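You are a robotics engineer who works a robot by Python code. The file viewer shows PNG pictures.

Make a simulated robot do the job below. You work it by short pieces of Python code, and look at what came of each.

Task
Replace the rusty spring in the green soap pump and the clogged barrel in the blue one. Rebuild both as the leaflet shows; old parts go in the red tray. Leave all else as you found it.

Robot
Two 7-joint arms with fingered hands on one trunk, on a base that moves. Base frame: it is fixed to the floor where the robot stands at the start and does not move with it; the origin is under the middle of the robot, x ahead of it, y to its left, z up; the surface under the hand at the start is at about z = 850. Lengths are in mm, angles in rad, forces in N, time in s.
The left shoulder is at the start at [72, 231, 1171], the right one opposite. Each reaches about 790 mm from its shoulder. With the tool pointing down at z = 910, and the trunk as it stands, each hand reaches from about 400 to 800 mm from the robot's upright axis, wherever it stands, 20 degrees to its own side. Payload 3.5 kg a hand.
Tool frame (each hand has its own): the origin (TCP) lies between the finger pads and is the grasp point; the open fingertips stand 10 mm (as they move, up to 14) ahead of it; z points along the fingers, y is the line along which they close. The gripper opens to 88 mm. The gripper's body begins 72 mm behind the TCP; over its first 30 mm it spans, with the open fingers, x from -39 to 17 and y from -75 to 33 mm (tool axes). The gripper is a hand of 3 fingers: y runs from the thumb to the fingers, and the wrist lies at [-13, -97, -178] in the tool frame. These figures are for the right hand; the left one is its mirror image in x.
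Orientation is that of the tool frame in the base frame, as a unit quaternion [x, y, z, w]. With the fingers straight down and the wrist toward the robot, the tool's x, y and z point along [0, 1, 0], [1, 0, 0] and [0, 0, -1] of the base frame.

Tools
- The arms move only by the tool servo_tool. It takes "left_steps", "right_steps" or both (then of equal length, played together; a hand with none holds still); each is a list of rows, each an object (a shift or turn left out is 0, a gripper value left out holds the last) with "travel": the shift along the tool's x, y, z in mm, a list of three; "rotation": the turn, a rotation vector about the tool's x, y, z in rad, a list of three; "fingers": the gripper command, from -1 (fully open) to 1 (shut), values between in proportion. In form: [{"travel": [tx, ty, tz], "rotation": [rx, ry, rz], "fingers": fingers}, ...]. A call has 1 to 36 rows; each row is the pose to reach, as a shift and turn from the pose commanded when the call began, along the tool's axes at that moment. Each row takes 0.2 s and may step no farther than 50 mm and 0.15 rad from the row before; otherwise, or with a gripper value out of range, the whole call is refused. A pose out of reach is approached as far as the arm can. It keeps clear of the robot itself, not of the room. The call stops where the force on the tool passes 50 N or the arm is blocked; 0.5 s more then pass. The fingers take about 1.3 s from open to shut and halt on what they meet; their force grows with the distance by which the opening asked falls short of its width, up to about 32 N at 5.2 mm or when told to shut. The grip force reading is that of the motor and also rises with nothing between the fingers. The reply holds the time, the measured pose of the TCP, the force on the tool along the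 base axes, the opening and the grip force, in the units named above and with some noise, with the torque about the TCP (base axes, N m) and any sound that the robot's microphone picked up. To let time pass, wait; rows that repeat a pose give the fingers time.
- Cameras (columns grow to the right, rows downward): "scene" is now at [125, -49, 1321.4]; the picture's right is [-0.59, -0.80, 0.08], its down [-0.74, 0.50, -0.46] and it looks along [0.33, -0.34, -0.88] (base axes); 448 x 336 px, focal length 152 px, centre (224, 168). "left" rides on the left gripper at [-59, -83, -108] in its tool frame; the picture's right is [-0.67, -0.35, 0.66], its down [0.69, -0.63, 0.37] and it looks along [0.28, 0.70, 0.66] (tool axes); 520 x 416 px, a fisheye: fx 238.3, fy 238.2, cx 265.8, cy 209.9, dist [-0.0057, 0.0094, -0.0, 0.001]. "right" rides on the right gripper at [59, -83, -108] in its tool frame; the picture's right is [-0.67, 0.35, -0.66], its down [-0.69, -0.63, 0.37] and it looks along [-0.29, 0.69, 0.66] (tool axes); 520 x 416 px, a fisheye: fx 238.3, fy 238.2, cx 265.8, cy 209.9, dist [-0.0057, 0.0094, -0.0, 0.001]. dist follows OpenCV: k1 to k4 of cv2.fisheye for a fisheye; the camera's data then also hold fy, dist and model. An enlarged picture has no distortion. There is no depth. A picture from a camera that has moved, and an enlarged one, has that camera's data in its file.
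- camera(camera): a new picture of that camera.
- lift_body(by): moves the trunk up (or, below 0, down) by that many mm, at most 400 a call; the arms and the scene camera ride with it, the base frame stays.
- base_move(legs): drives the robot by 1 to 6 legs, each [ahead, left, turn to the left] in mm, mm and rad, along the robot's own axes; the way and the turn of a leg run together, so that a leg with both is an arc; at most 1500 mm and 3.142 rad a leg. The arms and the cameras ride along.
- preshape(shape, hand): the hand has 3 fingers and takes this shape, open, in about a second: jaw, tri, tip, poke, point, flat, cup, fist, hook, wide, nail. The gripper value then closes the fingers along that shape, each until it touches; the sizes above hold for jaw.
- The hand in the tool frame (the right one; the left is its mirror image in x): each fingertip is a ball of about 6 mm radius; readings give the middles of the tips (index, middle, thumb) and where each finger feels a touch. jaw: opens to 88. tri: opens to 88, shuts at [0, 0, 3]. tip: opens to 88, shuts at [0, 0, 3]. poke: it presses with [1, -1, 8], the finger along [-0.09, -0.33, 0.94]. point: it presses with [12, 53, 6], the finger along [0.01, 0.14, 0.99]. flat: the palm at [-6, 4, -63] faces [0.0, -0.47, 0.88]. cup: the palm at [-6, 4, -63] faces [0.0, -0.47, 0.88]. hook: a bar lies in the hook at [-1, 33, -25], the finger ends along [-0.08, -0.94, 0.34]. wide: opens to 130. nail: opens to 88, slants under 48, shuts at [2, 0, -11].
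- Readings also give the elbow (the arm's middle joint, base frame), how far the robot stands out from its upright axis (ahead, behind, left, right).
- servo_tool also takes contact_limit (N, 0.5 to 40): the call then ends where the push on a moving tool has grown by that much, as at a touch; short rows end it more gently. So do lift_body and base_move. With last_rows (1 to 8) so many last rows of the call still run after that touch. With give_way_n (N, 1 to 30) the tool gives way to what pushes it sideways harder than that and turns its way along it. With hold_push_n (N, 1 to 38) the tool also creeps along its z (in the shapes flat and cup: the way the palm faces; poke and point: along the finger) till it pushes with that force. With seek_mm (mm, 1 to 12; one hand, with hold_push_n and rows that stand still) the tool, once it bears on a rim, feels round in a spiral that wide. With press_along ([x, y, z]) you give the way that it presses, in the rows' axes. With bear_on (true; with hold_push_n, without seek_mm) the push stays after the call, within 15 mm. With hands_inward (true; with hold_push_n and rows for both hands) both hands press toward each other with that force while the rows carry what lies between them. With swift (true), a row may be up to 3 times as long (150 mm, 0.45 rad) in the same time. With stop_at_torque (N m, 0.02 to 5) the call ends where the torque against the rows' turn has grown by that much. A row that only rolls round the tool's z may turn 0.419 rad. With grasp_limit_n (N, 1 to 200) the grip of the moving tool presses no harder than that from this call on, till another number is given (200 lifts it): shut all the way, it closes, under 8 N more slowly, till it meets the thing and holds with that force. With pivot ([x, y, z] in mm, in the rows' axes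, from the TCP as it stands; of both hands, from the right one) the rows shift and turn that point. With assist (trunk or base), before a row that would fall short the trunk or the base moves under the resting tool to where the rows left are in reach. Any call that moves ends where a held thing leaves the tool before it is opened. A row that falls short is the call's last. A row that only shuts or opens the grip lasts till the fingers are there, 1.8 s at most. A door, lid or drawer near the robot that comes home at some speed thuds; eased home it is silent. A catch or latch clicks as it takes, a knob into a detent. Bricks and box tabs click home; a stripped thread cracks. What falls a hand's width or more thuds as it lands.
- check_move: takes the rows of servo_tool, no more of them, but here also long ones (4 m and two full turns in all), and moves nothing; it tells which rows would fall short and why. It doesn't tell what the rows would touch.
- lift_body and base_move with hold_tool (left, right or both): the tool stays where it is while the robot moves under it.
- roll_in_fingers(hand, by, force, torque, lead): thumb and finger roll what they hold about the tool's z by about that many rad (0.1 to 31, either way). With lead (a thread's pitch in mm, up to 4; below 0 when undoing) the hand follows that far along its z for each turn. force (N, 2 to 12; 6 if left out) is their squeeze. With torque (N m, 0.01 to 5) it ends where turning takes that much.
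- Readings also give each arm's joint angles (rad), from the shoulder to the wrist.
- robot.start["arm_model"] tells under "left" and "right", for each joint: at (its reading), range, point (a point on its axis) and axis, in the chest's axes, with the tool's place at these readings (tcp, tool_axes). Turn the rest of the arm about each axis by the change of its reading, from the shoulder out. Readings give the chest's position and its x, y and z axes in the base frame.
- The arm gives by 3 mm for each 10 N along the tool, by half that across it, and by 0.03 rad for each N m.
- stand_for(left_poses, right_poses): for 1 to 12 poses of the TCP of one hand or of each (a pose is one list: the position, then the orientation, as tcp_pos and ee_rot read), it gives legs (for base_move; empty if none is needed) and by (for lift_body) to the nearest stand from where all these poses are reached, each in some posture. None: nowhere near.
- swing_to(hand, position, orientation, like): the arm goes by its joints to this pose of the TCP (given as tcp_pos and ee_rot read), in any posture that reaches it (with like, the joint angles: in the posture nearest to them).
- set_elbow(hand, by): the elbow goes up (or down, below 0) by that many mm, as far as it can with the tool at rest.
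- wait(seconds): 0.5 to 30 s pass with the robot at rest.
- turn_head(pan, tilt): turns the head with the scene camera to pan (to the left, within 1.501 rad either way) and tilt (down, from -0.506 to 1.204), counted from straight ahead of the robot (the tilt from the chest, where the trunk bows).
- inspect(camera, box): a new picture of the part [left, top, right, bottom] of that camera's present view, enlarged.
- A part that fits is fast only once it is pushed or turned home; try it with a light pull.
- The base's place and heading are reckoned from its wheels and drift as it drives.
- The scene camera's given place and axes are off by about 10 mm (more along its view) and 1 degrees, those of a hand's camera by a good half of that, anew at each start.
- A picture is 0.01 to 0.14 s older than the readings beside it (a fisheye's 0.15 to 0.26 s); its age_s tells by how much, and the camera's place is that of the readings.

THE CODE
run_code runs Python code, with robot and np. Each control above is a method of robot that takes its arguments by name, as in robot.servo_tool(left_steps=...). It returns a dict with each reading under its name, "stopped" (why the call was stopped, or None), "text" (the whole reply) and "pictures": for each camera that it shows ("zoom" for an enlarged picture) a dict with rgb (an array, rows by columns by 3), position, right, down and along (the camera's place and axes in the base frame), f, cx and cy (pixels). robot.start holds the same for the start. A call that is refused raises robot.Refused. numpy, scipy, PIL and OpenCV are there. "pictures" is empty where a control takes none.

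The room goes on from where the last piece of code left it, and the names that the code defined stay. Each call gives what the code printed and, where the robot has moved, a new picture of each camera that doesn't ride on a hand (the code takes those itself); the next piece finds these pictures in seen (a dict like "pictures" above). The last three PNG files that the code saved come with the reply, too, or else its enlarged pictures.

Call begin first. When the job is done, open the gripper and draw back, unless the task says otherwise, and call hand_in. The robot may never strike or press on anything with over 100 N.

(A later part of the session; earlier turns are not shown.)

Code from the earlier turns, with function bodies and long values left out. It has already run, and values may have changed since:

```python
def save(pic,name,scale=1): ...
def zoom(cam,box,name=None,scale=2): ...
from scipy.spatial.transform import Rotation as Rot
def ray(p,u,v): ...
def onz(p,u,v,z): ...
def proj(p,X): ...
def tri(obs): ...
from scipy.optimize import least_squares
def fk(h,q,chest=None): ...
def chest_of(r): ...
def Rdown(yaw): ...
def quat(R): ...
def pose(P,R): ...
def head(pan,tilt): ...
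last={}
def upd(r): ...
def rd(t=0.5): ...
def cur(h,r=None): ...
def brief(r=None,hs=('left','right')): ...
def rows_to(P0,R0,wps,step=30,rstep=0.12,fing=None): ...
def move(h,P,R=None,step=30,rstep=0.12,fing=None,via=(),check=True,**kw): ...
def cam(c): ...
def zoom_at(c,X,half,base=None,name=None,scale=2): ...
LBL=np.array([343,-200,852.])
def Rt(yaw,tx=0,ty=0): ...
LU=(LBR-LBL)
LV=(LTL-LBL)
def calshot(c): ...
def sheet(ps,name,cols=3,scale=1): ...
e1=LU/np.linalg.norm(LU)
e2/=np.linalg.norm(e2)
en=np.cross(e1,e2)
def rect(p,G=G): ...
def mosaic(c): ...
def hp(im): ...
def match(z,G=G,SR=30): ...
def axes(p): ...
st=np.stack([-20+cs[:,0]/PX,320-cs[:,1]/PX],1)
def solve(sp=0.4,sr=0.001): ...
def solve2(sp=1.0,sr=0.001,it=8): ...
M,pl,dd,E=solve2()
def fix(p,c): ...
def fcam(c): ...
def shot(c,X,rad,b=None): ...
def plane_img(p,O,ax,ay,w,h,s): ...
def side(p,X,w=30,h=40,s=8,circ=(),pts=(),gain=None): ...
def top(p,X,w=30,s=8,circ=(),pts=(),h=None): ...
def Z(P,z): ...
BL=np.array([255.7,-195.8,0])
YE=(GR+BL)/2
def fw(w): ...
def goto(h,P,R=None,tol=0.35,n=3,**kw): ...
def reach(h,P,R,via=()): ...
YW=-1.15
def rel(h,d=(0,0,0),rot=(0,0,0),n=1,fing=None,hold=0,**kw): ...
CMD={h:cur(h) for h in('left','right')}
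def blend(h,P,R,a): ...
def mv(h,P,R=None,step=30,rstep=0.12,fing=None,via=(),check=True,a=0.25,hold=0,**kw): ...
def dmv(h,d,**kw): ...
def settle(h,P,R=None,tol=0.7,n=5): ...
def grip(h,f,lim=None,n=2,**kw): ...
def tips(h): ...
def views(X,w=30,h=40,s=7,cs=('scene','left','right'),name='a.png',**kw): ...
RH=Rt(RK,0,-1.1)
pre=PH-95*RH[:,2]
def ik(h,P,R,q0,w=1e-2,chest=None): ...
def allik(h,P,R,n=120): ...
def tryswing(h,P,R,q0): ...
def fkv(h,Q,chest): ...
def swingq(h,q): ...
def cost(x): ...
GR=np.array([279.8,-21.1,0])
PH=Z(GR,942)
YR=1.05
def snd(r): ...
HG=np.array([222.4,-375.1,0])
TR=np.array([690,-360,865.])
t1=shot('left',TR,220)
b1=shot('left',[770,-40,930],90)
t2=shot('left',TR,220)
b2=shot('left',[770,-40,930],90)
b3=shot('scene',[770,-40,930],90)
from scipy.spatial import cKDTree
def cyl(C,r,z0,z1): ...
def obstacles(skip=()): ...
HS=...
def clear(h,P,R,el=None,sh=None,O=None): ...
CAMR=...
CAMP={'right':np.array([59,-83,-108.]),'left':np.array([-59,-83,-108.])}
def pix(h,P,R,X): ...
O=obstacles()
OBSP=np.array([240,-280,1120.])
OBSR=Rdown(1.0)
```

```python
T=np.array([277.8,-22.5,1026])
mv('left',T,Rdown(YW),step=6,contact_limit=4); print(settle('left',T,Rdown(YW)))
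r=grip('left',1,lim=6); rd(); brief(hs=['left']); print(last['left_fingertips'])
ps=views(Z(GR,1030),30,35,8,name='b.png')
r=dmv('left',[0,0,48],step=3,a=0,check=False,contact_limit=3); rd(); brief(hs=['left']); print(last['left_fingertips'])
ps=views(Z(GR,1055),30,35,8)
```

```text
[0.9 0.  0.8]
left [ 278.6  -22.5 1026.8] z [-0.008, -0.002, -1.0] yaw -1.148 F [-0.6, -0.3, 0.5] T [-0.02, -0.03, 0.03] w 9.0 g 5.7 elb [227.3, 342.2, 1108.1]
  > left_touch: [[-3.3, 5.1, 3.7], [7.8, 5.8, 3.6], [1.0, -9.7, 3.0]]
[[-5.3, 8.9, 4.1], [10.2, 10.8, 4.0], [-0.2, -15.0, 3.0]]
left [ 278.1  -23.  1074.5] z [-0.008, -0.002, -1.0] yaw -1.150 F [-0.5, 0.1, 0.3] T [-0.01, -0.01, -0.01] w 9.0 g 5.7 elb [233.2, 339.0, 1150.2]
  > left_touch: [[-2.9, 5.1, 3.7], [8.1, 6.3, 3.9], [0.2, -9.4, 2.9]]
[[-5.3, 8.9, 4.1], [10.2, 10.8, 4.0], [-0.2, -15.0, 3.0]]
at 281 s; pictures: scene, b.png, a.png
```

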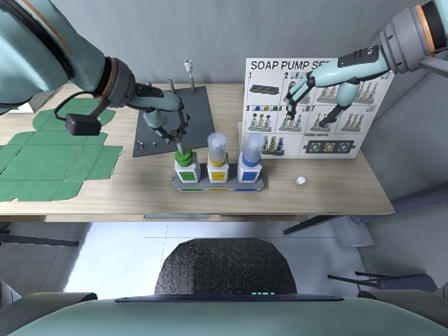

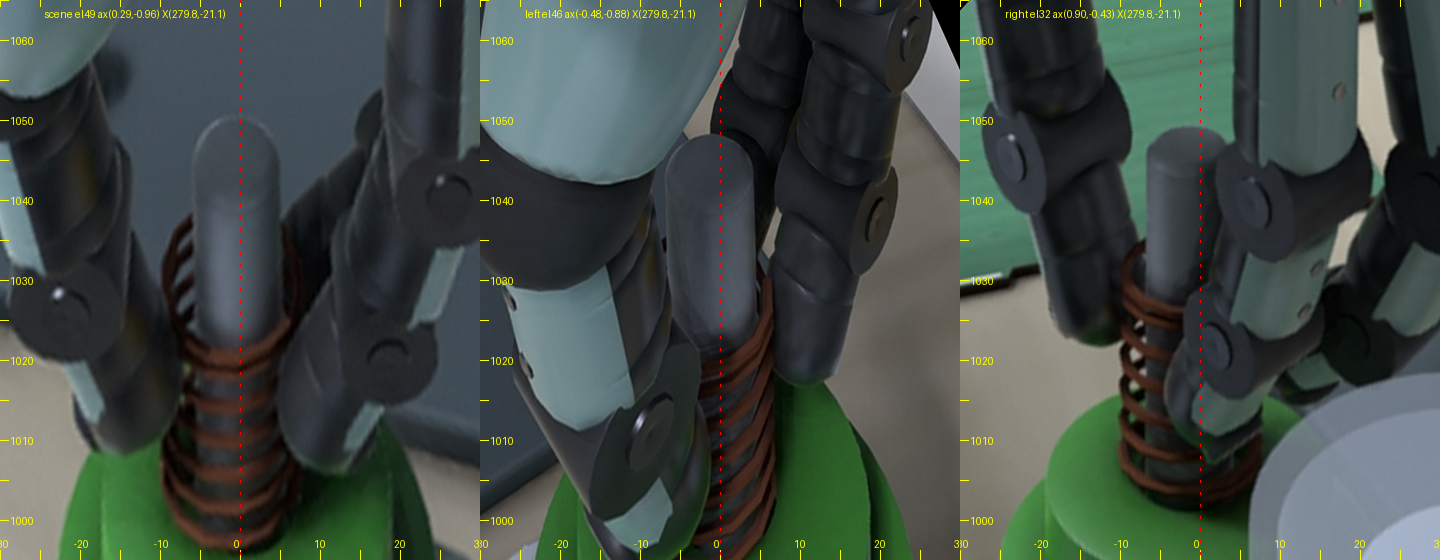

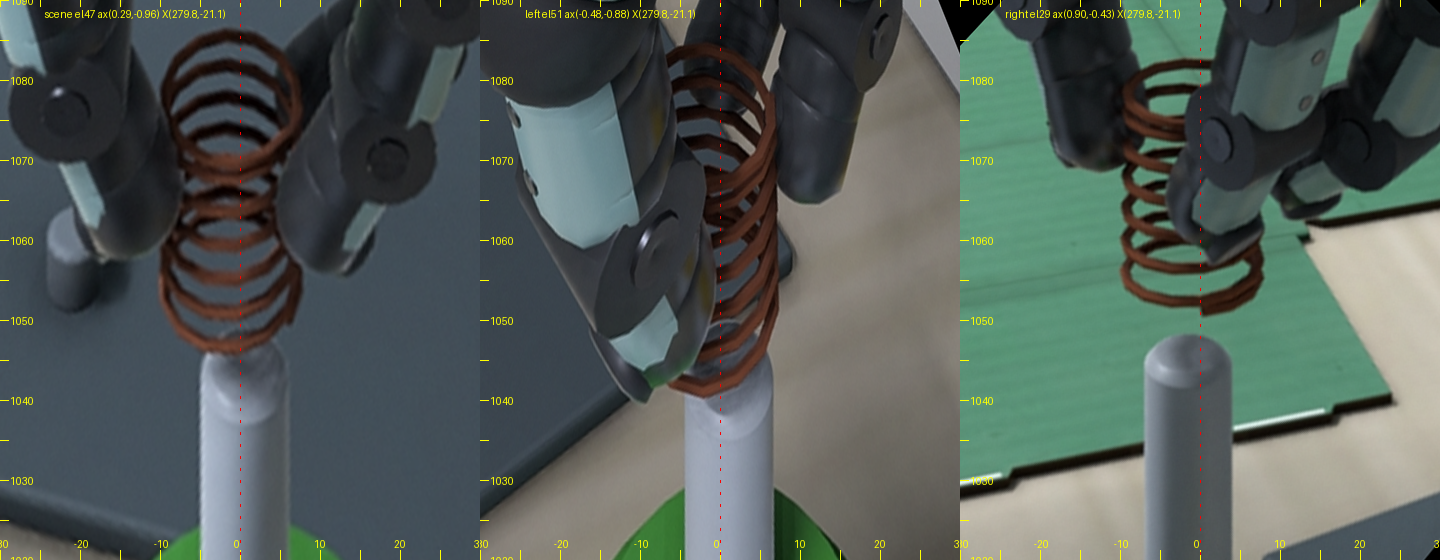

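```python
mv('left',[250,240,1160],Rdown(-0.35),via=[([278,-23,1130],Rdown(YW))],step=25); rd(); brief()
def chest_at(x,y,th,dz=0):
    c,A=chest_of(last); b=np.array(last['robot x, y, heading']); Rz=Rot.from_rotvec([0,0,th-b[2]]).as_matrix()
    return Rz@(c-[b[0],b[1],0])+[x,y,dz],Rz@A
O=obstacles(); q0=np.array(last['left_joint angles']); print(q0)
for base in [(-40,-80,-0.65),(-20,-100,-0.6)]:
    ch=chest_at(*base)
    for P,R in [([680,-325,885],Rt(-0.134,0,-0.9)),([680,-325,885],Rt(-0.134,0,-0.6)),([680,-325,885],Rt(-0.5,0,-0.6)),([680,-325,885],Rt(-0.9,0,-0.3)),([680,-325,885],Rt(-1.2,-0.3,0)),([675,-305,895],Rt(-0.134,0,-1.25)),([758,-41,992],Rt(-0.6))]:
        P=np.array(P,float); q,e,pts=ik('left',P,R,q0,chest=ch)
        print(base,P,R[:,2].round(2),'e %.2f'%e,q,pts[3].round(),{k:v for k,v in clear('left',P,R,pts[3],pts[1],O).items() if v[0]<110})
```

```text
left [ 250.7  239.9 1156. ] z [0.0, 0.0, -1.0] yaw -0.351 F [0.2, 0.9, 0.7] T [0.01, 0.0, 0.0] w 10.8 g 6.6 elb [-102.1, 394.5, 1294.8]
right [ 240.7 -277.4 1121.8] z [-0.001, 0.002, -1.0] yaw 1.001 F [-0.6, -0.9, -0.3] T [0.0, 0.03, 0.01] w 42.2 g 0.2 elb [65.2, -594.6, 1186.8]
  > left_touch: [[-1.4, 5.1, 2.1], [8.8, 8.2, 2.7], [0.8, -8.8, 1.5]]
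[ 1.4   2.48 -0.89  2.35  2.53 -1.19  0.47]
(-40, -80, -0.65) [ 680. -325.  885.] [-0.1  -0.78 -0.62] e 0.00 [ 0.98  0.8  -0.77  1.11  1.08 -0.51  1.45] [ 434.   62. 1023.] {'g': (10, 'upper'), 'y': (94, 'upper'), 'leaf': (99, 'fore'), 'wall': (85, 'fing'), 'table': (20, 'tip')}
(-40, -80, -0.65) [ 680. -325.  885.] [-0.08 -0.56 -0.83] e 0.00 [ 1.19  0.84 -1.06  1.1   1.11 -0.75  1.63] [ 450.   39. 1072.] {'g': (16, 'upper'), 'y': (91, 'upper'), 'leaf': (64, 'fore'), 'wall': (85, 'fing'), 'table': (20, 'tip')}
(-40, -80, -0.65) [ 680. -325.  885.] [-0.27 -0.5  -0.83] e 0.00 [ 1.32  0.82 -1.28  0.82  2.09 -0.6   0.51] [ 453.   18. 1095.] {'g': (19, 'upper'), 'y': (86, 'upper'), 'leaf': (93, 'fore'), 'tubes': (108, 'fore'), 'wall': (76, 'palm'), 'table': (20, 'tip')}
(-40, -80, -0.65) [ 680. -325.  885.] [-0.23 -0.18 -0.96] e 0.00 [ 1.42  0.59 -1.17  0.35  2.25 -1.   -0.08] [ 433.  -55. 1101.] {'g': (5, 'upper'), 'y': (51, 'upper'), 'leaf': (53, 'fore'), 'wall': (82, 'palm'), 'table': (20, 'tip')}
(-40, -80, -0.65) [ 680. -325.  885.] [ 0.11 -0.28 -0.96] e 0.00 [ 1.25  0.82 -1.12  0.88  2.01 -0.58 -0.4 ] [ 451.   25. 1082.] {'g': (15, 'upper'), 'y': (87, 'upper'), 'leaf': (86, 'cam'), 'table': (11, 'tip')}
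(-40, -80, -0.65) [ 675. -305.  895.] [-0.13 -0.94 -0.32] e 0.00 [ 0.89  0.88 -0.87  1.13  2.34 -0.05  0.24] [ 430.   95. 1017.] {'g': (23, 'upper'), 'y': (108, 'upper'), 'leaf': (103, 'fing'), 'tubes': (108, 'wrist'), 'wall': (92, 'fing'), 'table': (16, 'body')}
(-40, -80, -0.65) [758. -41. 992.] [ 0.  0. -1.] e 0.00 [ 1.32  1.42 -1.2   1.13  1.94 -1.02  0.34] [ 441.  175. 1182.] {'g': (82, 'upper'), 'tubes': (0, 'tip'), 'wall': (47, 'fing')}
(-20, -100, -0.6) [ 680. -325.  885.] [-0.1  -0.78 -0.62] e 0.00 [ 0.93  0.77 -0.71  1.22  1.   -0.57  1.5 ] [ 440.   68. 1010.] {'g': (6, 'upper'), 'y': (91, 'upper'), 'leaf': (101, 'fore'), 'wall': (85, 'fing'), 'table': (20, 'tip')}
(-20, -100, -0.6) [ 680. -325.  885.] [-0.08 -0.56 -0.83] e 0.00 [ 1.15  0.83 -1.02  1.21  1.05 -0.82  1.68] [ 461.   47. 1063.] {'g': (14, 'upper'), 'y': (89, 'upper'), 'leaf': (66, 'fore'), 'wall': (85, 'fing'), 'table': (20, 'tip')}
(-20, -100, -0.6) [ 680. -325.  885.] [-0.27 -0.5  -0.83] e 0.00 [ 1.32  0.86 -1.32  0.97  1.97 -0.55  0.63] [ 469.   31. 1100.] {'g': (23, 'upper'), 'y': (90, 'upper'), 'leaf': (98, 'fore'), 'tubes': (105, 'fore'), 'wall': (76, 'palm'), 'table': (20, 'tip')}
(-20, -100, -0.6) [ 680. -325.  885.] [-0.23 -0.18 -0.96] e 0.00 [ 1.39  0.71 -1.23  0.68  2.14 -0.91  0.09] [ 462.  -18. 1102.] {'g': (15, 'upper'), 'y': (72, 'upper'), 'leaf': (74, 'fore'), 'wall': (82, 'palm'), 'table': (20, 'tip')}
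(-20, -100, -0.6) [ 680. -325.  885.] [ 0.11 -0.28 -0.96] e 0.00 [ 1.25  0.85 -1.16  1.02  1.91 -0.54 -0.28] [ 467.   37. 1085.] {'g': (19, 'upper'), 'y': (89, 'upper'), 'leaf': (86, 'cam'), 'table': (11, 'tip')}
(-20, -100, -0.6) [ 675. -305.  895.] [-0.13 -0.94 -0.32] e 0.00 [ 0.91  0.91 -0.95  1.23  2.32  0.02  0.27] [ 443.  103. 1023.] {'g': (22, 'upper'), 'y': (105, 'upper'), 'leaf': (103, 'fing'), 'tubes': (108, 'wrist'), 'wall': (92, 'fing'), 'table': (16, 'body')}
(-20, -100, -0.6) [758. -41. 992.] [ 0.  0. -1.] e 0.00 [ 1.31  1.44 -1.19  1.23  1.91 -1.01  0.38] [ 446.  183. 1183.] {'g': (74, 'upper'), 'tubes': (0, 'tip'), 'wall': (47, 'fing')}
at 285 s; pictures: scene
```

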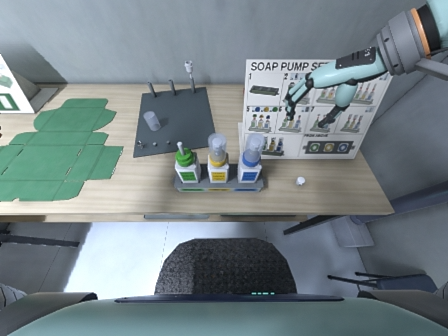

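```python
for base in [(-20,0,-0.85,60),(-20,20,-0.95,80),(-30,-20,-0.85,90)]:
    ch=chest_at(*base)
    for P,R in [([680,-325,885],Rt(-0.134,0,-0.8)),([680,-325,885],Rt(-0.4,0,-0.7)),([675,-305,895],Rt(-0.134,0,-1.25)),([758,-41,992],Rt(-0.6))]:
        P=np.array(P,float); q,e,pts=ik('left',P,R,q0,chest=ch)
        print(base,P,R[:,2].round(2),'e %.2f'%e,q,pts[3].round(),{k:v for k,v in clear('left',P,R,pts[3],pts[1],O).items() if v[0]<110})
b=fcam('right'); save(b,'a.png',2)
```

```text
(-20, 0, -0.85, 60) [ 680. -325.  885.] [-0.1  -0.71 -0.7 ] e 0.00 [ 0.83  0.76 -0.61  1.09  0.75 -0.6   1.66] [ 458.   67. 1048.] {'g': (56, 'upper'), 'leaf': (90, 'fore'), 'wall': (85, 'fing'), 'table': (20, 'tip')}
(-20, 0, -0.85, 60) [ 680. -325.  885.] [-0.25 -0.59 -0.76] e 0.00 [ 1.29  0.92 -1.64  0.92  2.14 -0.15  0.66] [ 493.   31. 1153.] {'g': (90, 'upper'), 'leaf': (100, 'fore'), 'tubes': (103, 'fore'), 'wall': (78, 'palm'), 'table': (20, 'tip')}
(-20, 0, -0.85, 60) [ 675. -305.  895.] [-0.13 -0.94 -0.32] e 0.00 [ 0.68  0.79 -0.63  1.08  2.17  0.03  0.19] [ 448.  105. 1029.] {'g': (66, 'upper'), 'leaf': (103, 'fing'), 'tubes': (108, 'wrist'), 'wall': (92, 'fing'), 'table': (16, 'body')}
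(-20, 0, -0.85, 60) [758. -41. 992.] [ 0.  0. -1.] e 0.00 [ 1.09  1.61 -1.21  1.38  1.72 -0.79  0.62] [ 484.  216. 1243.] {'tubes': (0, 'tip'), 'wall': (47, 'fing')}
(-20, 20, -0.95, 80) [ 680. -325.  885.] [-0.1  -0.71 -0.7 ] e 0.00 [ 1.38  0.98 -2.01  1.1   2.86  0.35  0.2 ] [ 500.    8. 1195.] {'leaf': (77, 'fore'), 'wall': (85, 'fing'), 'table': (20, 'tip')}
(-20, 20, -0.95, 80) [ 680. -325.  885.] [-0.25 -0.59 -0.76] e 0.00 [ 1.23  0.99 -1.67  0.93  2.31 -0.07  0.5 ] [ 500.   25. 1168.] {'g': (106, 'upper'), 'leaf': (99, 'fore'), 'tubes': (103, 'fore'), 'wall': (78, 'palm'), 'table': (20, 'tip')}
(-20, 20, -0.95, 80) [ 675. -305.  895.] [-0.13 -0.94 -0.32] e 0.00 [ 0.73  0.95 -0.95  1.07  1.69  0.29  0.84] [ 477.   97. 1079.] {'g': (88, 'upper'), 'leaf': (103, 'fing'), 'tubes': (107, 'fore'), 'wall': (92, 'fing'), 'table': (16, 'body')}
(-20, 20, -0.95, 80) [758. -41. 992.] [ 0.  0. -1.] e 0.00 [ 0.99  1.71 -1.24  1.43  1.7  -0.66  0.66] [ 493.  212. 1272.] {'tubes': (0, 'tip'), 'wall': (47, 'fing')}
(-30, -20, -0.85, 90) [ 680. -325.  885.] [-0.1  -0.71 -0.7 ] e 0.00 [ 1.31  0.92 -1.86  1.02  2.86  0.26  0.09] [ 482.   11. 1181.] {'g': (106, 'upper'), 'leaf': (76, 'fore'), 'wall': (85, 'fing'), 'table': (20, 'tip')}
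(-30, -20, -0.85, 90) [ 680. -325.  885.] [-0.25 -0.59 -0.76] e 0.00 [ 1.12  0.88 -1.35  0.81  2.15 -0.24  0.46] [ 474.   23. 1143.] {'g': (87, 'upper'), 'leaf': (96, 'fore'), 'tubes': (106, 'fore'), 'wall': (78, 'palm'), 'table': (20, 'tip')}
(-30, -20, -0.85, 90) [ 675. -305.  895.] [-0.13 -0.94 -0.32] e 0.00 [ 0.9   0.92 -1.27  0.96  1.46  0.41  1.18] [ 465.   69. 1105.] {'g': (80, 'upper'), 'leaf': (103, 'fing'), 'tubes': (108, 'wrist'), 'wall': (92, 'fing'), 'table': (16, 'body')}
(-30, -20, -0.85, 90) [758. -41. 992.] [ 0.  0. -1.] e 0.00 [ 1.03  1.59 -1.24  1.32  1.76 -0.69  0.5 ] [ 475.  197. 1263.] {'tubes': (0, 'tip'), 'wall': (47, 'fing')}
at 285 s; pictures: a.png
```

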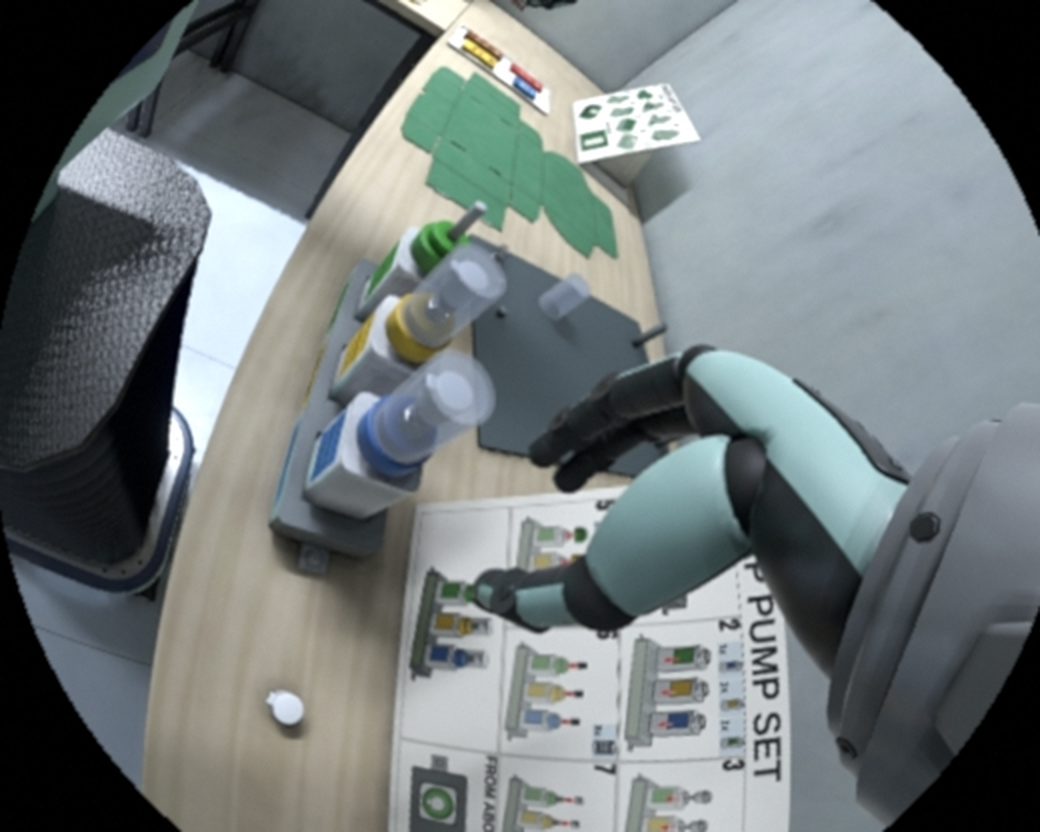

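```python
s=fcam('scene'); bx=np.array(last['robot x, y, heading'])
Rb=Rot.from_rotvec([0,0,bx[2]]).as_matrix()
for o in ([(s,186,239),(b,105,107)],[(s,259,239),(b,55,205)],[(s,286,263),(b,18,233)],[(s,160,265),(b,88,80)]):
    X,e=tri(o); print(X,e,Rb.T@(X-[bx[0],bx[1],0]))
print('table edge',[onz(s,u,v,853).round() for u,v in [(10,214),(150,215),(250,215),(385,213)]])
zoom('scene',[130,200,320,300],'a.png')
```

```text
[ 88.6   -7.71 913.44] [1.4, 1.4] [181.21  94.76 913.44]
[  67.8  -188.66  890.54] [0.3, 0.3] [184.4  -87.35 890.54]
[  13.69 -240.45  878.57] [7.7, 7.7] [ 137.58 -145.81  878.57]
[ 36.53  48.54 910.63] [8.3, 8.3] [122.18 143.67 910.63]
table edge [array([238., 530., 853.]), array([178., 112., 853.]), array([ 138., -187.,  853.]), array([  89., -597.,  853.])]
at 285 s; pictures: a.png
```

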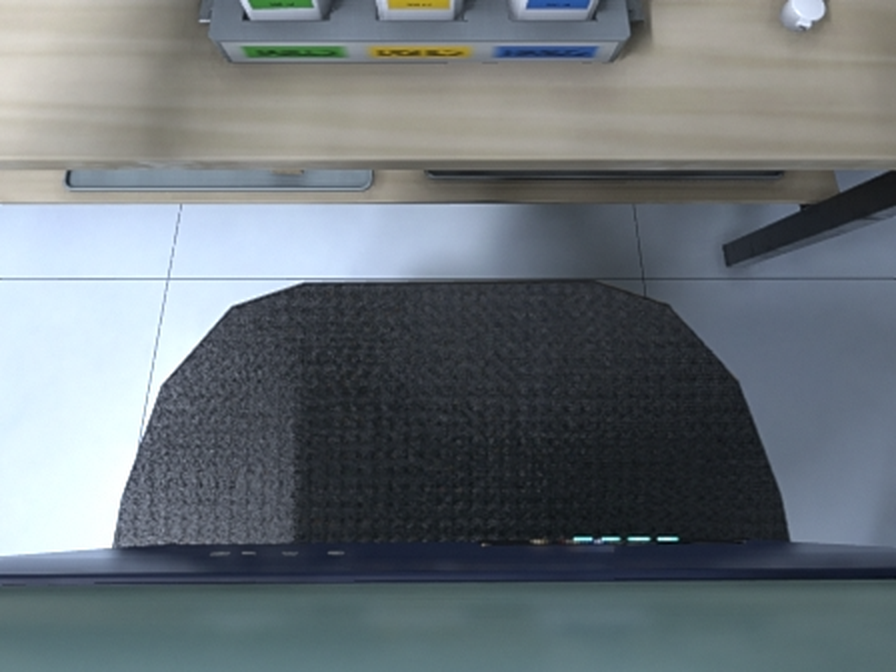

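```python
def resync():
    rd(1.0)
    for h in('left','right'): CMD[h]=cur(h)
r=upd(robot.lift_body(by=70)); resync(); brief(); print(last['chest position'],last['chest axes'],last['stands out'])
s=fcam('scene'); b=fcam('right'); save(s,'a.png',2); save(b,'b.png',2)
```

```text
left [ 252.4  240.6 1228.8] z [0.0, 0.0, -1.0] yaw -0.351 F [0.6, -0.2, -0.4] T [-0.01, 0.01, 0.01] w 10.8 g 5.8 elb [-104.0, 389.3, 1392.1]
right [ 239.6 -278.7 1189. ] z [0.004, 0.001, -1.0] yaw 1.001 F [0.5, 0.1, 0.1] T [0.01, 0.01, 0.01] w 42.2 g 0.0 elb [39.6, -592.7, 1278.5]
  > left_touch: [[-1.4, 3.3, 3.4], [7.0, 7.8, 3.4], [0.8, -9.7, 1.8]]
[-111.8, -77.3, 1219.0] [[0.9891, -0.1294, -0.0705], [0.1297, 0.9916, -0.0003], [0.0699, -0.0089, 0.9975]] [406.0, 248.0, 539.0, 555.0]
at 287 s; pictures: scene, a.png, b.png
```

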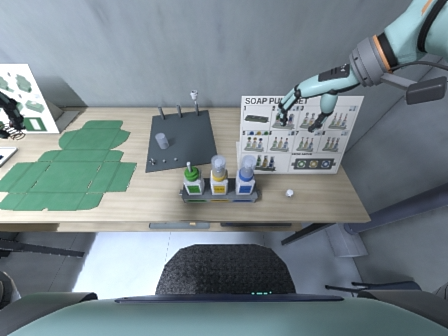

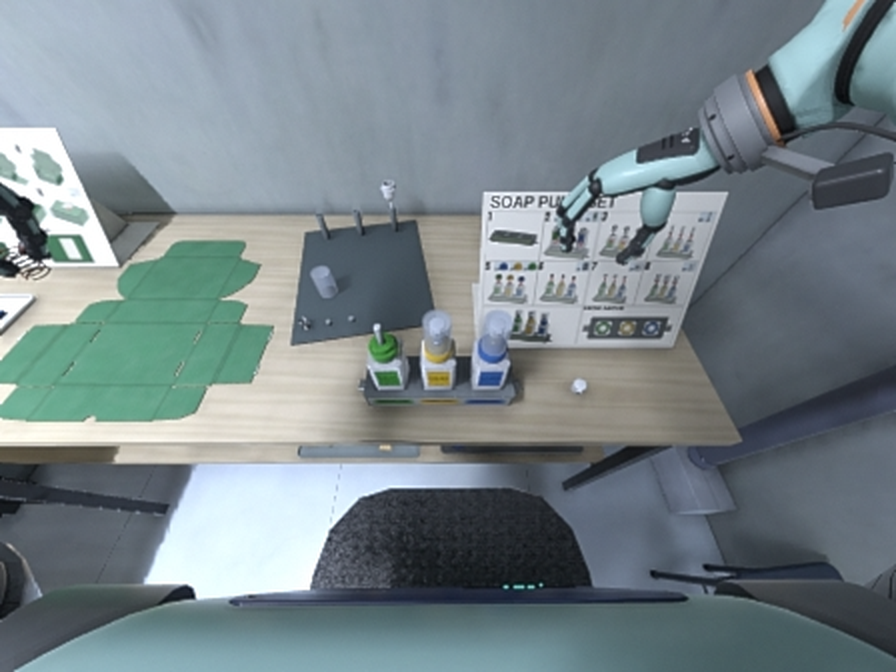

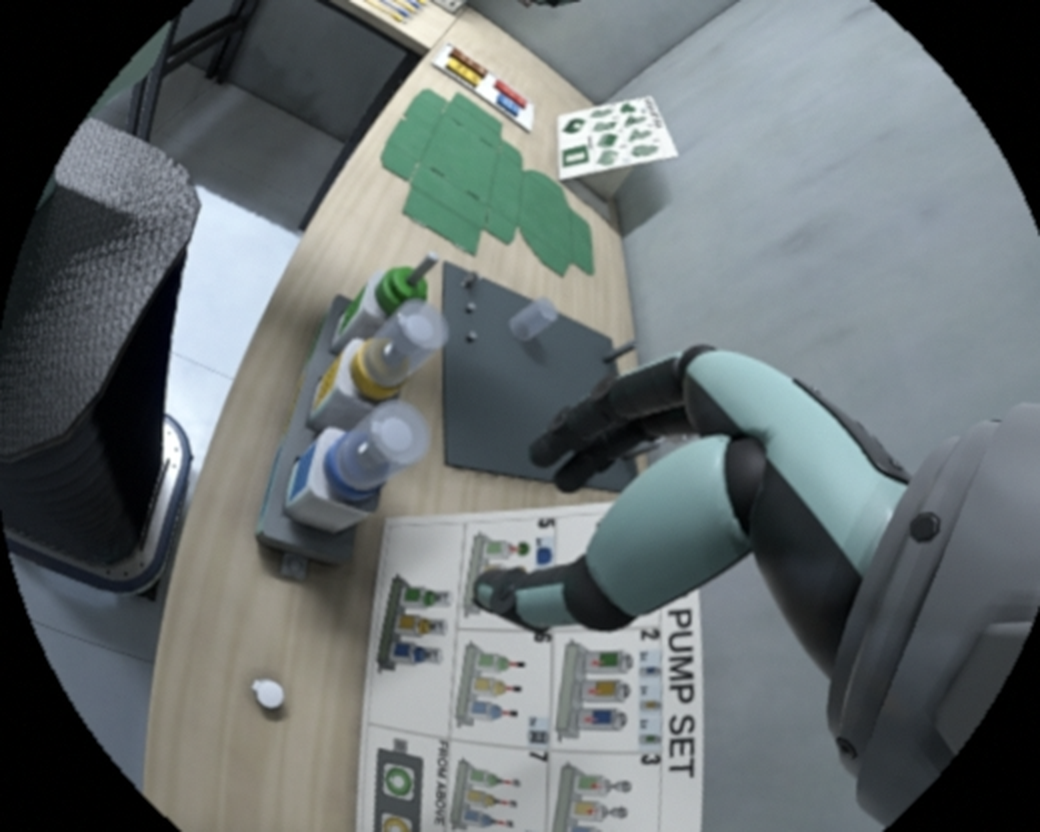

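```python
bx=np.array(last['robot x, y, heading']); Rb=Rot.from_rotvec([0,0,bx[2]]).as_matrix(); B0=np.array([bx[0],bx[1],0])
for o in ([(s,194,245),(b,100,104)],[(s,255,245),(b,50,200)]):
    X,e=tri(o); print(X,e,Rb.T@(X-B0))
# rays along the column's edges, cut with the planes y_local=-88 and +92
def cut(p,u,v,yl):
    o,d=ray(p,u,v); o=Rb.T@(o-B0); d=Rb.T@d; return (o+d*(yl-o[1])/d[1]).round()
print('far edge',[cut(b,u/2,v/2,92) for u,v in [(198,215),(185,262),(168,330),(162,400),(163,470)]])
print('near edge',[cut(b,u/2,v/2,-88) for u,v in [(95,410),(110,470),(130,530),(140,550)]])
print('base front',[onz(b,u/2,v/2,z).round() for u,v in [(190,450),(170,560)] for z in (200,300)])
```

```text
[ 73.88 -22.6  993.64] [4.9, 4.9] [168.58  78.06 993.64]
[  54.92 -180.65  945.64] [0.2, 0.2] [170.58 -81.11 945.64]
far edge [array([169.,  92., 973.]), array([166.,  92., 905.]), array([159.,  92., 772.]), array([159.,  92., 564.]), array([164.,  92., 176.])]
near edge [array([169., -88., 941.]), array([165., -88., 778.]), array([158., -88., 385.]), array([160., -88., 104.])]
base front [array([126.,  46., 200.]), array([127.,  13., 300.]), array([ 121., -204.,  200.]), array([ 122., -214.,  300.])]
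at 287 s; pictures: none, as the robot has not moved
```

```python
def base_to(x,y,th,turn_first=False):
    b=np.array(last['robot x, y, heading']); a=th if turn_first else b[2]
    d=Rot.from_rotvec([0,0,-a]).apply([x-b[0],y-b[1],0]); legs=[[float(d[0]),float(d[1]),0.],[0.,0.,float(th-b[2])]]
    if turn_first: legs=legs[::-1]
    r=upd(robot.base_move(legs=legs)); print(r['stopped'],r['robot x, y, heading'],snd(r)); rd(1.0); resync(); print(last['robot x, y, heading'])
WORK=(-103.5,-77.8,-0.132); FAR=(-47,0,-0.9)
base_to(*FAR); brief()
head(0.7,0.8)
q0=np.array(last['left_joint angles'])
for P,R in [([660,-320,885],Rt(-0.134,0,-0.8)),([660,-320,885],Rt(-0.3,0,-0.8)),([660,-320,885],Rt(-0.134,-0.2,-0.9))]:
    P=np.array(P,float); q,e,pts=ik('left',P,R,q0)
    print(P,'e %.2f'%e,q,pts[3].round(),{k:v for k,v in clear('left',P,R,pts[3],pts[1],O).items() if v[0]<110},reach('left',P,R,via=[([580,-90,1100],R),([660,-260,990],R)]))
p=shot('scene',TR,220); q=shot('left',TR,220)
sheet([top(p,[650,-330,875],200,2),top(q,[650,-330,875],200,2)],'a.png',2)
save(shot('left',cur('left')[0],40),'b.png',1.5)
```

```text
None [-48.8, -0.0, -0.926] []
[-48.8, -0.0, -0.926]
left [ 428.9  -30.2 1229.8] z [0.0, 0.0, -1.0] yaw -1.143 F [0.1, 0.8, 0.2] T [0.0, 0.01, 0.0] w 11.4 g 6.2 elb [281.1, 328.0, 1392.3]
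right [  49.3 -386.4 1190.2] z [0.003, 0.0, -1.0] yaw 0.210 F [0.6, 0.8, -0.2] T [-0.01, -0.02, 0.02] w 42.2 g 0.0 elb [-312.1, -463.8, 1279.0]
  > left_touch: [[-2.6, 4.2, 3.1], [7.9, 6.2, 3.8], [0.9, -8.6, 2.0]]
[ 660. -320.  885.] e 0.00 [ 1.29  0.92 -1.96  0.97  2.86  0.22  0.22] [ 453.   12. 1179.] {'g': (94, 'upper'), 'leaf': (66, 'fore'), 'wall': (106, 'fing'), 'table': (20, 'tip')} every row is in reach
[ 660. -320.  885.] e 0.00 [ 1.07  0.92 -1.47  0.83  2.31 -0.09  0.47] [ 450.   35. 1139.] {'g': (78, 'upper'), 'leaf': (90, 'fore'), 'wall': (100, 'palm'), 'table': (21, 'tip')} every row is in reach
[ 660. -320.  885.] e 0.00 [ 0.96  0.92 -1.34  1.03  2.67  0.48 -0.22] [ 446.   53. 1115.] {'g': (72, 'upper'), 'leaf': (70, 'cam'), 'table': (14, 'tip')} left hand would fall short: row 8, 9, 10 (row 8: joint 1, 2 at its end (1 is at the shoulder); short by 65.0 mm and 0.0 rad; another posture of the arm reaches the last pose; with assist the robot looks for a place from which the rows are in reach)
at 294 s; pictures: scene, a.png, b.png
```

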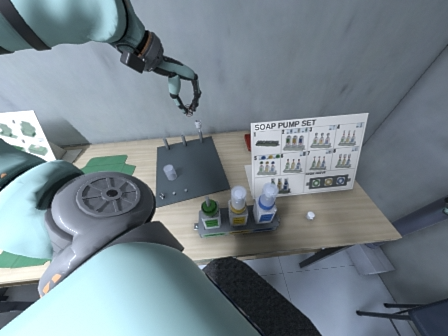

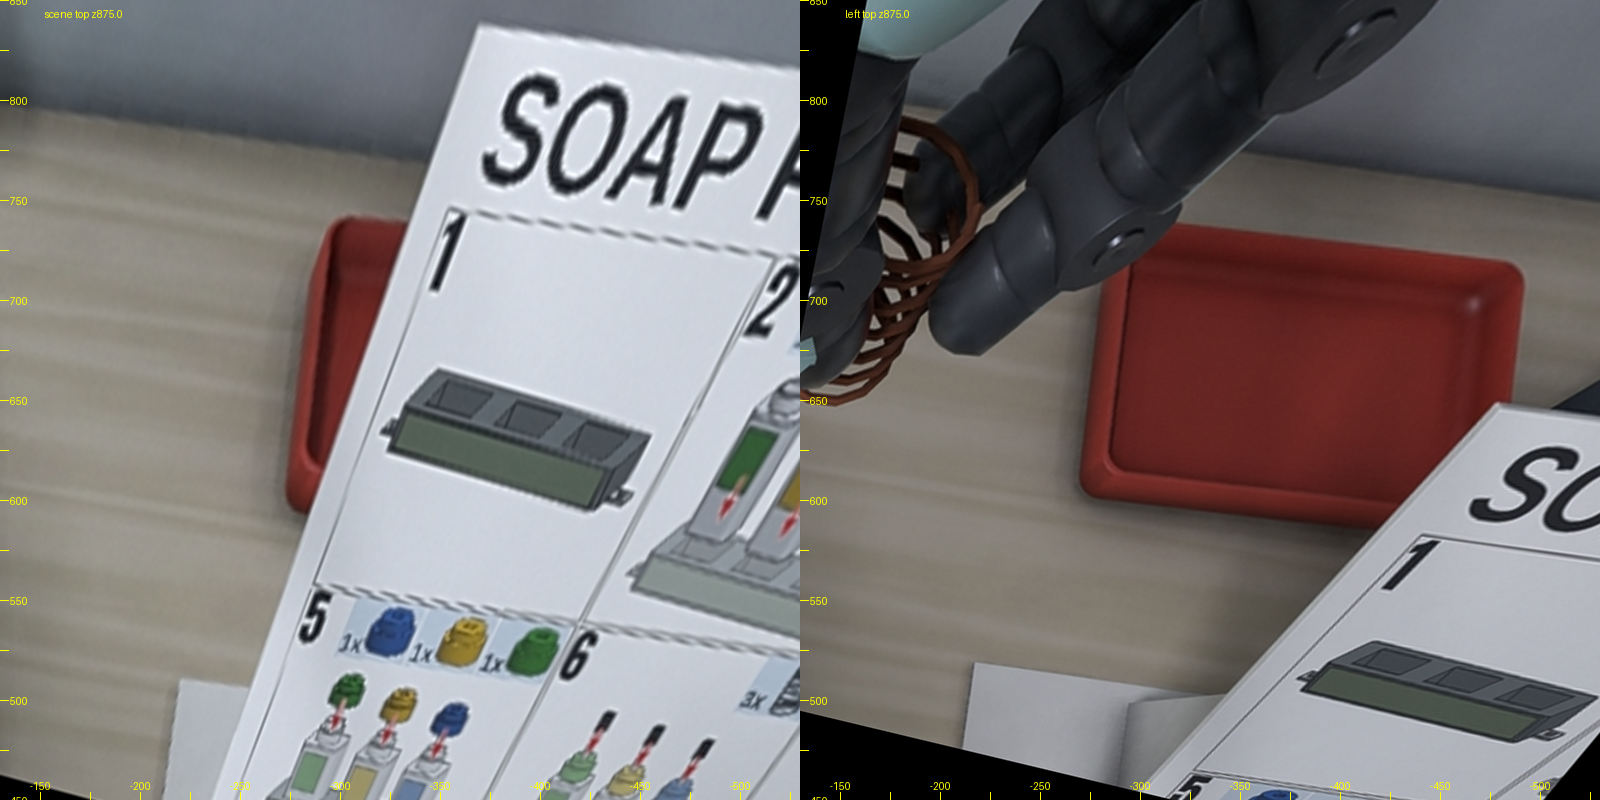

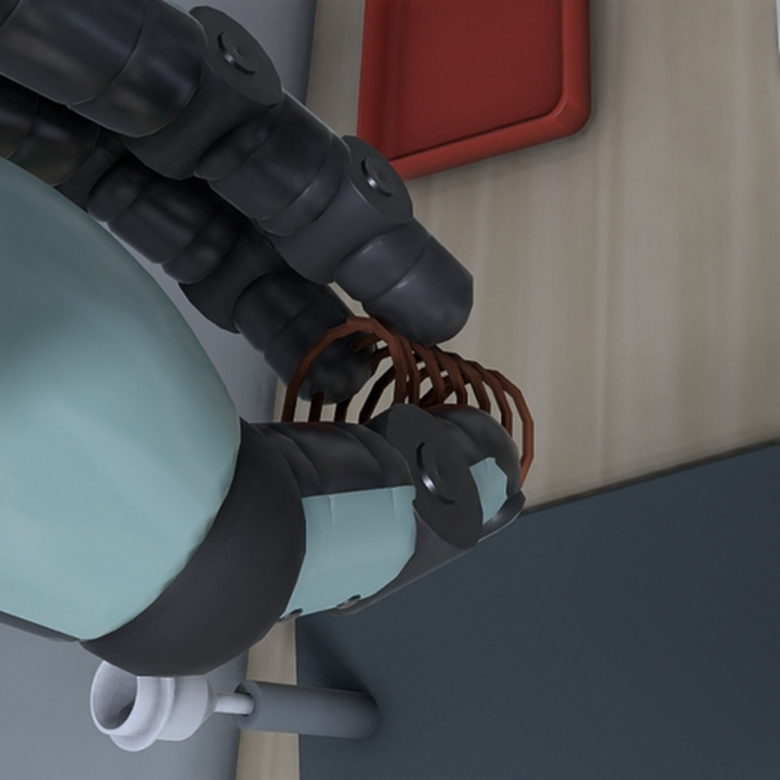

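```python
def pathclear(h,wps,O=None,thr=70,n=4):
    O=O or obstacles(); Pa,Ra=CMD[h]; q=np.array(last[h+'_joint angles']); worst={}
    for Pb,Rb in wps:
        Pb=np.array(Pb,float); rv=Rot.from_matrix(Ra.T@Rb).as_rotvec()
        for s in np.arange(1,n+1)/n:
            P=Pa+(Pb-Pa)*s; R=Ra@Rot.from_rotvec(rv*s).as_matrix(); q,e,pts=ik(h,P,R,q)
            for k,v in clear(h,P,R,pts[3],pts[1],O).items():
                if v[0]<thr and (k not in worst or v[0]<worst[k][0]): worst[k]=v+(P.round().tolist(),)
        Pa,Ra=Pb,Rb
    return worst
def nowclear(h,O=None,thr=90):
    P,R=cur(h); _,_,pts=fk(h,last[h+'_joint angles'],chest_of(last))
    return {k:v for k,v in clear(h,P,R,pts[3],pts[1],O or obstacles()).items() if v[0]<thr}
RTR=Rt(-0.3,0,-0.8)
W=[([600,-100,1120],Rt(-0.6,0,-0.5)),([660,-270,1010],RTR),([665,-330,920],RTR)]
print(pathclear('left',W,thr=100))
for P,R in W:
    mv('left',P,R,step=20,rstep=0.08,contact_limit=6); brief(hs=['left']); print(nowclear('left'),last['left_joint angles'])
    if last['stopped']: break
rd(); save(fcam('left'),'a.png',2)
```

```text
{'leaf': (67, 'cam', [660.0, -270.0, 1010.0]), 'g': (74, 'upper', [665.0, -330.0, 920.0]), 'wall': (94, 'palm', [665.0, -330.0, 920.0]), 'table': (55, 'tip', [665.0, -330.0, 920.0])}
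left [ 597.7  -97.9 1119.3] z [-0.268, -0.396, -0.878] yaw -0.598 F [0.4, 0.5, 0.6] T [-0.01, 0.01, -0.01] w 10.9 g 6.1 elb [401.1, 265.0, 1325.6]
  > left_touch: [[-1.2, 3.2, 3.1], [8.5, 7.6, 3.9], [1.1, -8.6, 1.6]]
{} [0.901, 1.957, -1.002, 1.801, 2.224, -0.656, 0.681]
left [ 658.3 -270.6 1008.7] z [-0.217, -0.682, -0.699] yaw -0.304 F [-0.1, 0.6, 0.4] T [0.0, 0.01, 0.01] w 11.0 g 5.6 elb [468.2, 134.0, 1193.0]
  > left_touch: [[-0.4, 4.2, 3.6], [8.2, 8.3, 3.1], [0.3, -9.4, 2.1]]
{'leaf': (66, 'cam')} [0.96, 1.295, -1.061, 1.34, 1.424, -0.428, 1.415]
left [ 662.5 -330.6  919.7] z [-0.205, -0.686, -0.698] yaw -0.295 F [0.3, -0.3, 0.3] T [-0.03, -0.01, -0.03] w 9.1 g 5.8 elb [453.5, 52.9, 1131.4]
  > left_touch: [[-1.2, 2.3, 3.1], [7.8, 7.3, 2.8], [1.1, -8.8, 3.1]]
{'g': (79, 'upper'), 'leaf': (78, 'fore'), 'table': (54, 'tip')} [0.972, 0.956, -1.086, 0.941, 1.468, -0.309, 1.164]
at 318 s; pictures: scene, a.png
```

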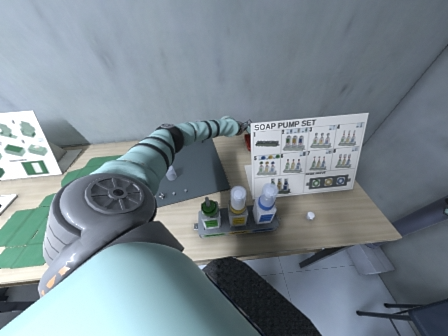

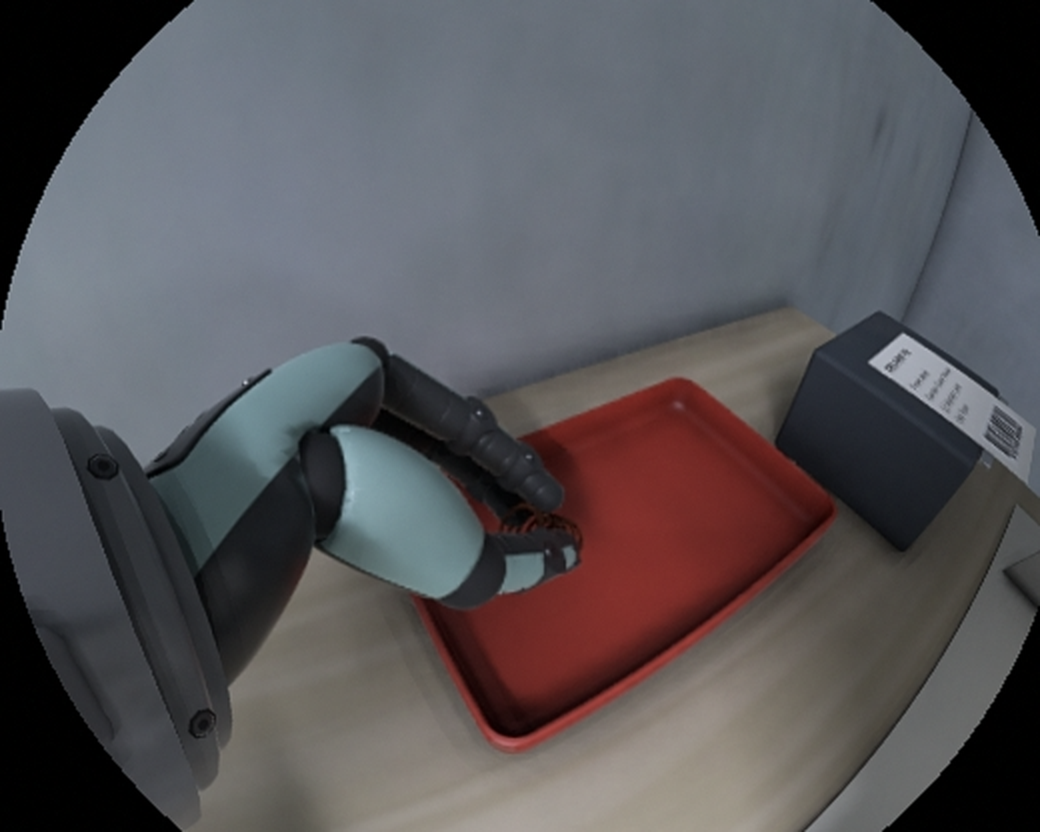

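```python
print(reach('left',[660,-335,876],RTR))
mv('left',[660,-335,877],RTR,step=4,contact_limit=2); rd(); brief(hs=['left']); print(nowclear('left'))
r=upd(robot.servo_tool(left_steps=[{'fingers':fw(w)} for w in (15,20,26,32,36,36)])); print(snd(r))
mv('left',[660,-290,960],RTR,step=15); rd(1.0); print(snd(last))
save(shot('left',[665,-370,860],130),'a.png',2)
```

```text
every row is in reach
left [ 660.9 -333.8  878.9] z [-0.208, -0.683, -0.7] yaw -0.298 F [0.9, 0.1, 2.6] T [0.02, -0.03, -0.04] w 10.7 g 6.0 elb [436.7, 32.8, 1102.8]
  > left_touch: [[-2.1, 4.3, 3.1], [8.1, 8.5, 3.2], [1.3, -7.7, 1.9]]
{'g': (54, 'upper'), 'leaf': (84, 'fore'), 'table': (14, 'tip')}
[]
[]
at 326 s; pictures: scene, a.png
```

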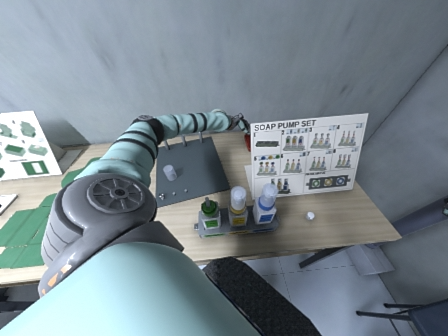

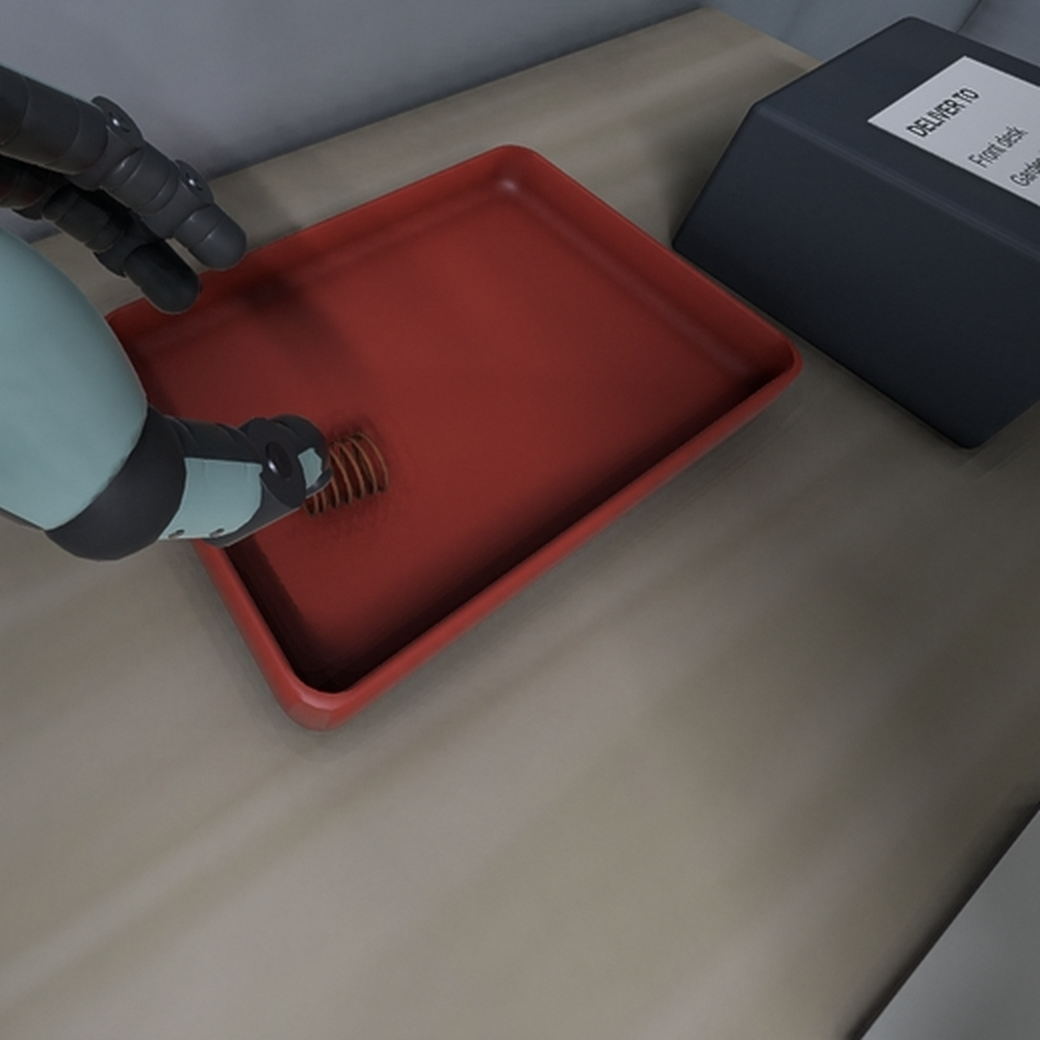

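```python
# leaflet points in the calibration frame
s_=st+dd; LW=LBL+s_[:,:1]*e1+s_[:,1:]*e2+(pl[0]+pl[1]*(s_[:,:1]-200)/200+pl[2]*(s_[:,1:]-150)/150)*en
T2=np.zeros(3)
def w2b(P,T=None):
    T=T2 if T is None else T; P=np.array(P,float); c=np.array([270,-110,0.])
    return (P-c)@Rot.from_rotvec([0,0,T[2]]).as_matrix().T+c+[T[0],T[1],0]
def b2w(P):
    c=np.array([270,-110,0.]); return (np.array(P,float)-c-[T2[0],T2[1],0])@Rot.from_rotvec([0,0,T2[2]]).as_matrix()+c
def reloc(c='scene'):
    global T2
    rd(0.6); b=fcam(c); obs=[]
    for s,t in [(0.25,0.4),(0.75,0.3),(0.25,0.75),(0.75,0.75)]:
        z=shot(c,w2b(LBL+s*LU+t*LV),110,b)
        zz=dict(z); Rz=Rot.from_rotvec([0,0,T2[2]]).as_matrix()
        zz['position']=b2w(z['position'])
        for k in('right','down','along'): zz[k]=Rz.T@z[k]
        o=np.array(match(zz,SR=55))
        if len(o): obs.append((z,o))
    def f(T):
        return np.concatenate([((proj(z,w2b(LW[o[:,0].astype(int)]+[0,0,T[3]],T))-[z['cx'],z['cy']])/z['f']-o[:,1:]).ravel() for z,o in obs]+[[T[3]*0.002]])*1000
    s=least_squares(f,np.r_[T2,0],loss='cauchy',f_scale=0.7,x_scale=[1,1,0.003,1]); T2=s.x[:3]
    print('reloc',np.round(s.x,4).tolist(),'n',len(s.fun)//2,'med',np.median(abs(s.fun)).round(2))
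WP=dict(GR=np.array([278.2,-22.4,0]),BL=BL.copy(),COV=np.array([544.6,128.0,0]),HG=HG.copy(),P1=np.array([443.5,167.5,0]),P2=np.array([445.5,117.5,0]),P3=np.array([448,67,0.]))
for P,R in [([660,-270,1020],RTR),([600,-100,1130],Rt(-0.6,0,-0.5)),([470,-10,1220],Rdown(-1.1))]:
    mv('left',P,R,step=20,rstep=0.08); print(nowclear('left'))
    if last['stopped']: break
base_to(*WORK,turn_first=True)
r=upd(robot.lift_body(by=-70)); resync(); brief(); head(0,0.9)
reloc()
```

```text
{'leaf': (70, 'cam')}
{}
{}
None [-102.3, -78.6, -0.099] []
[-102.1, -78.2, -0.099]
left [ 259.4  294.7 1151.6] z [0.0, 0.0, -1.0] yaw -0.281 F [-0.8, -0.7, -0.4] T [-0.01, 0.04, 0.03] w 36.2 g 0.0 elb [-115.8, 375.7, 1320.8]
right [ 248.9 -268.7 1119.7] z [0.0, 0.0, -1.0] yaw 1.030 F [-0.9, 0.0, 0.2] T [-0.02, 0.02, -0.02] w 42.2 g 0.1 elb [67.3, -596.7, 1217.3]
reloc [0.1033, 0.8224, 0.0032, 0.3209] n 181 med 0.09
at 343 s; pictures: scene, 772_zoom.png, 773_zoom.png, 774_zoom.png
```

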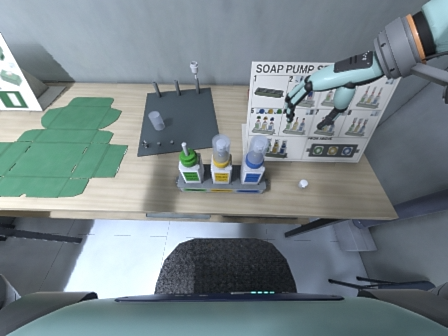

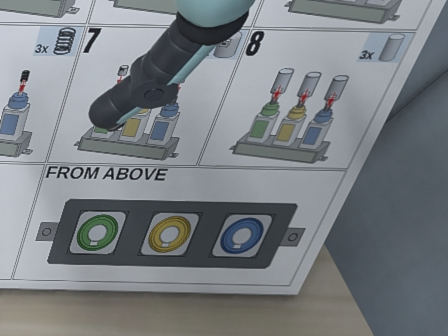

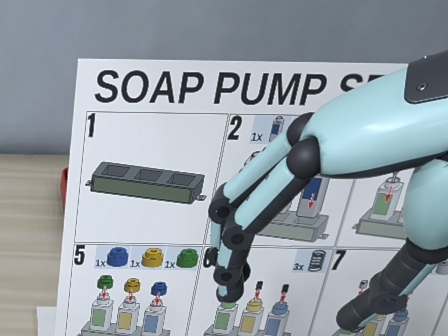

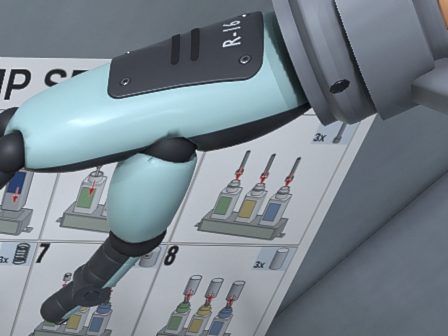

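```python
GR,BL,COV,HG,P1,P2,P3=[w2b(WP[k]) for k in('GR','BL','COV','HG','P1','P2','P3')]; YE=(GR+BL)/2
print(GR,BL,P1)
print(reach('left',Z(P1,879),Rdown(YW),via=[(Z(P1,1050),Rdown(YW))]))
mv('left',Z(P1,925),Rdown(YW),via=[(Z(P1,1080),Rdown(YW))],fing=fw(36),step=25); print(settle('left',Z(P1,925),Rdown(YW))); brief(hs=['left']); print(nowclear('left'))
ps=views(Z(P1,872),25,30,10,cs=('scene','left'),circ=[(Z(P1,857),8.7),(Z(P1,881),8.7)])
```

```text
[278.03 -21.55   0.  ] [ 256.07 -195.02    0.  ] [442.73 168.87   0.  ]
every row is in reach
[ 0.27 -0.27 -1.  ]
left [443.  168.6 924. ] z [-0.002, -0.0, -1.0] yaw -1.152 F [0.4, -0.4, 0.3] T [-0.04, 0.01, 0.02] w 36.2 g 0.2 elb [160.3, 399.8, 1130.9]
{'table': (59, 'tip')}
at 347 s; pictures: scene, a.png
```

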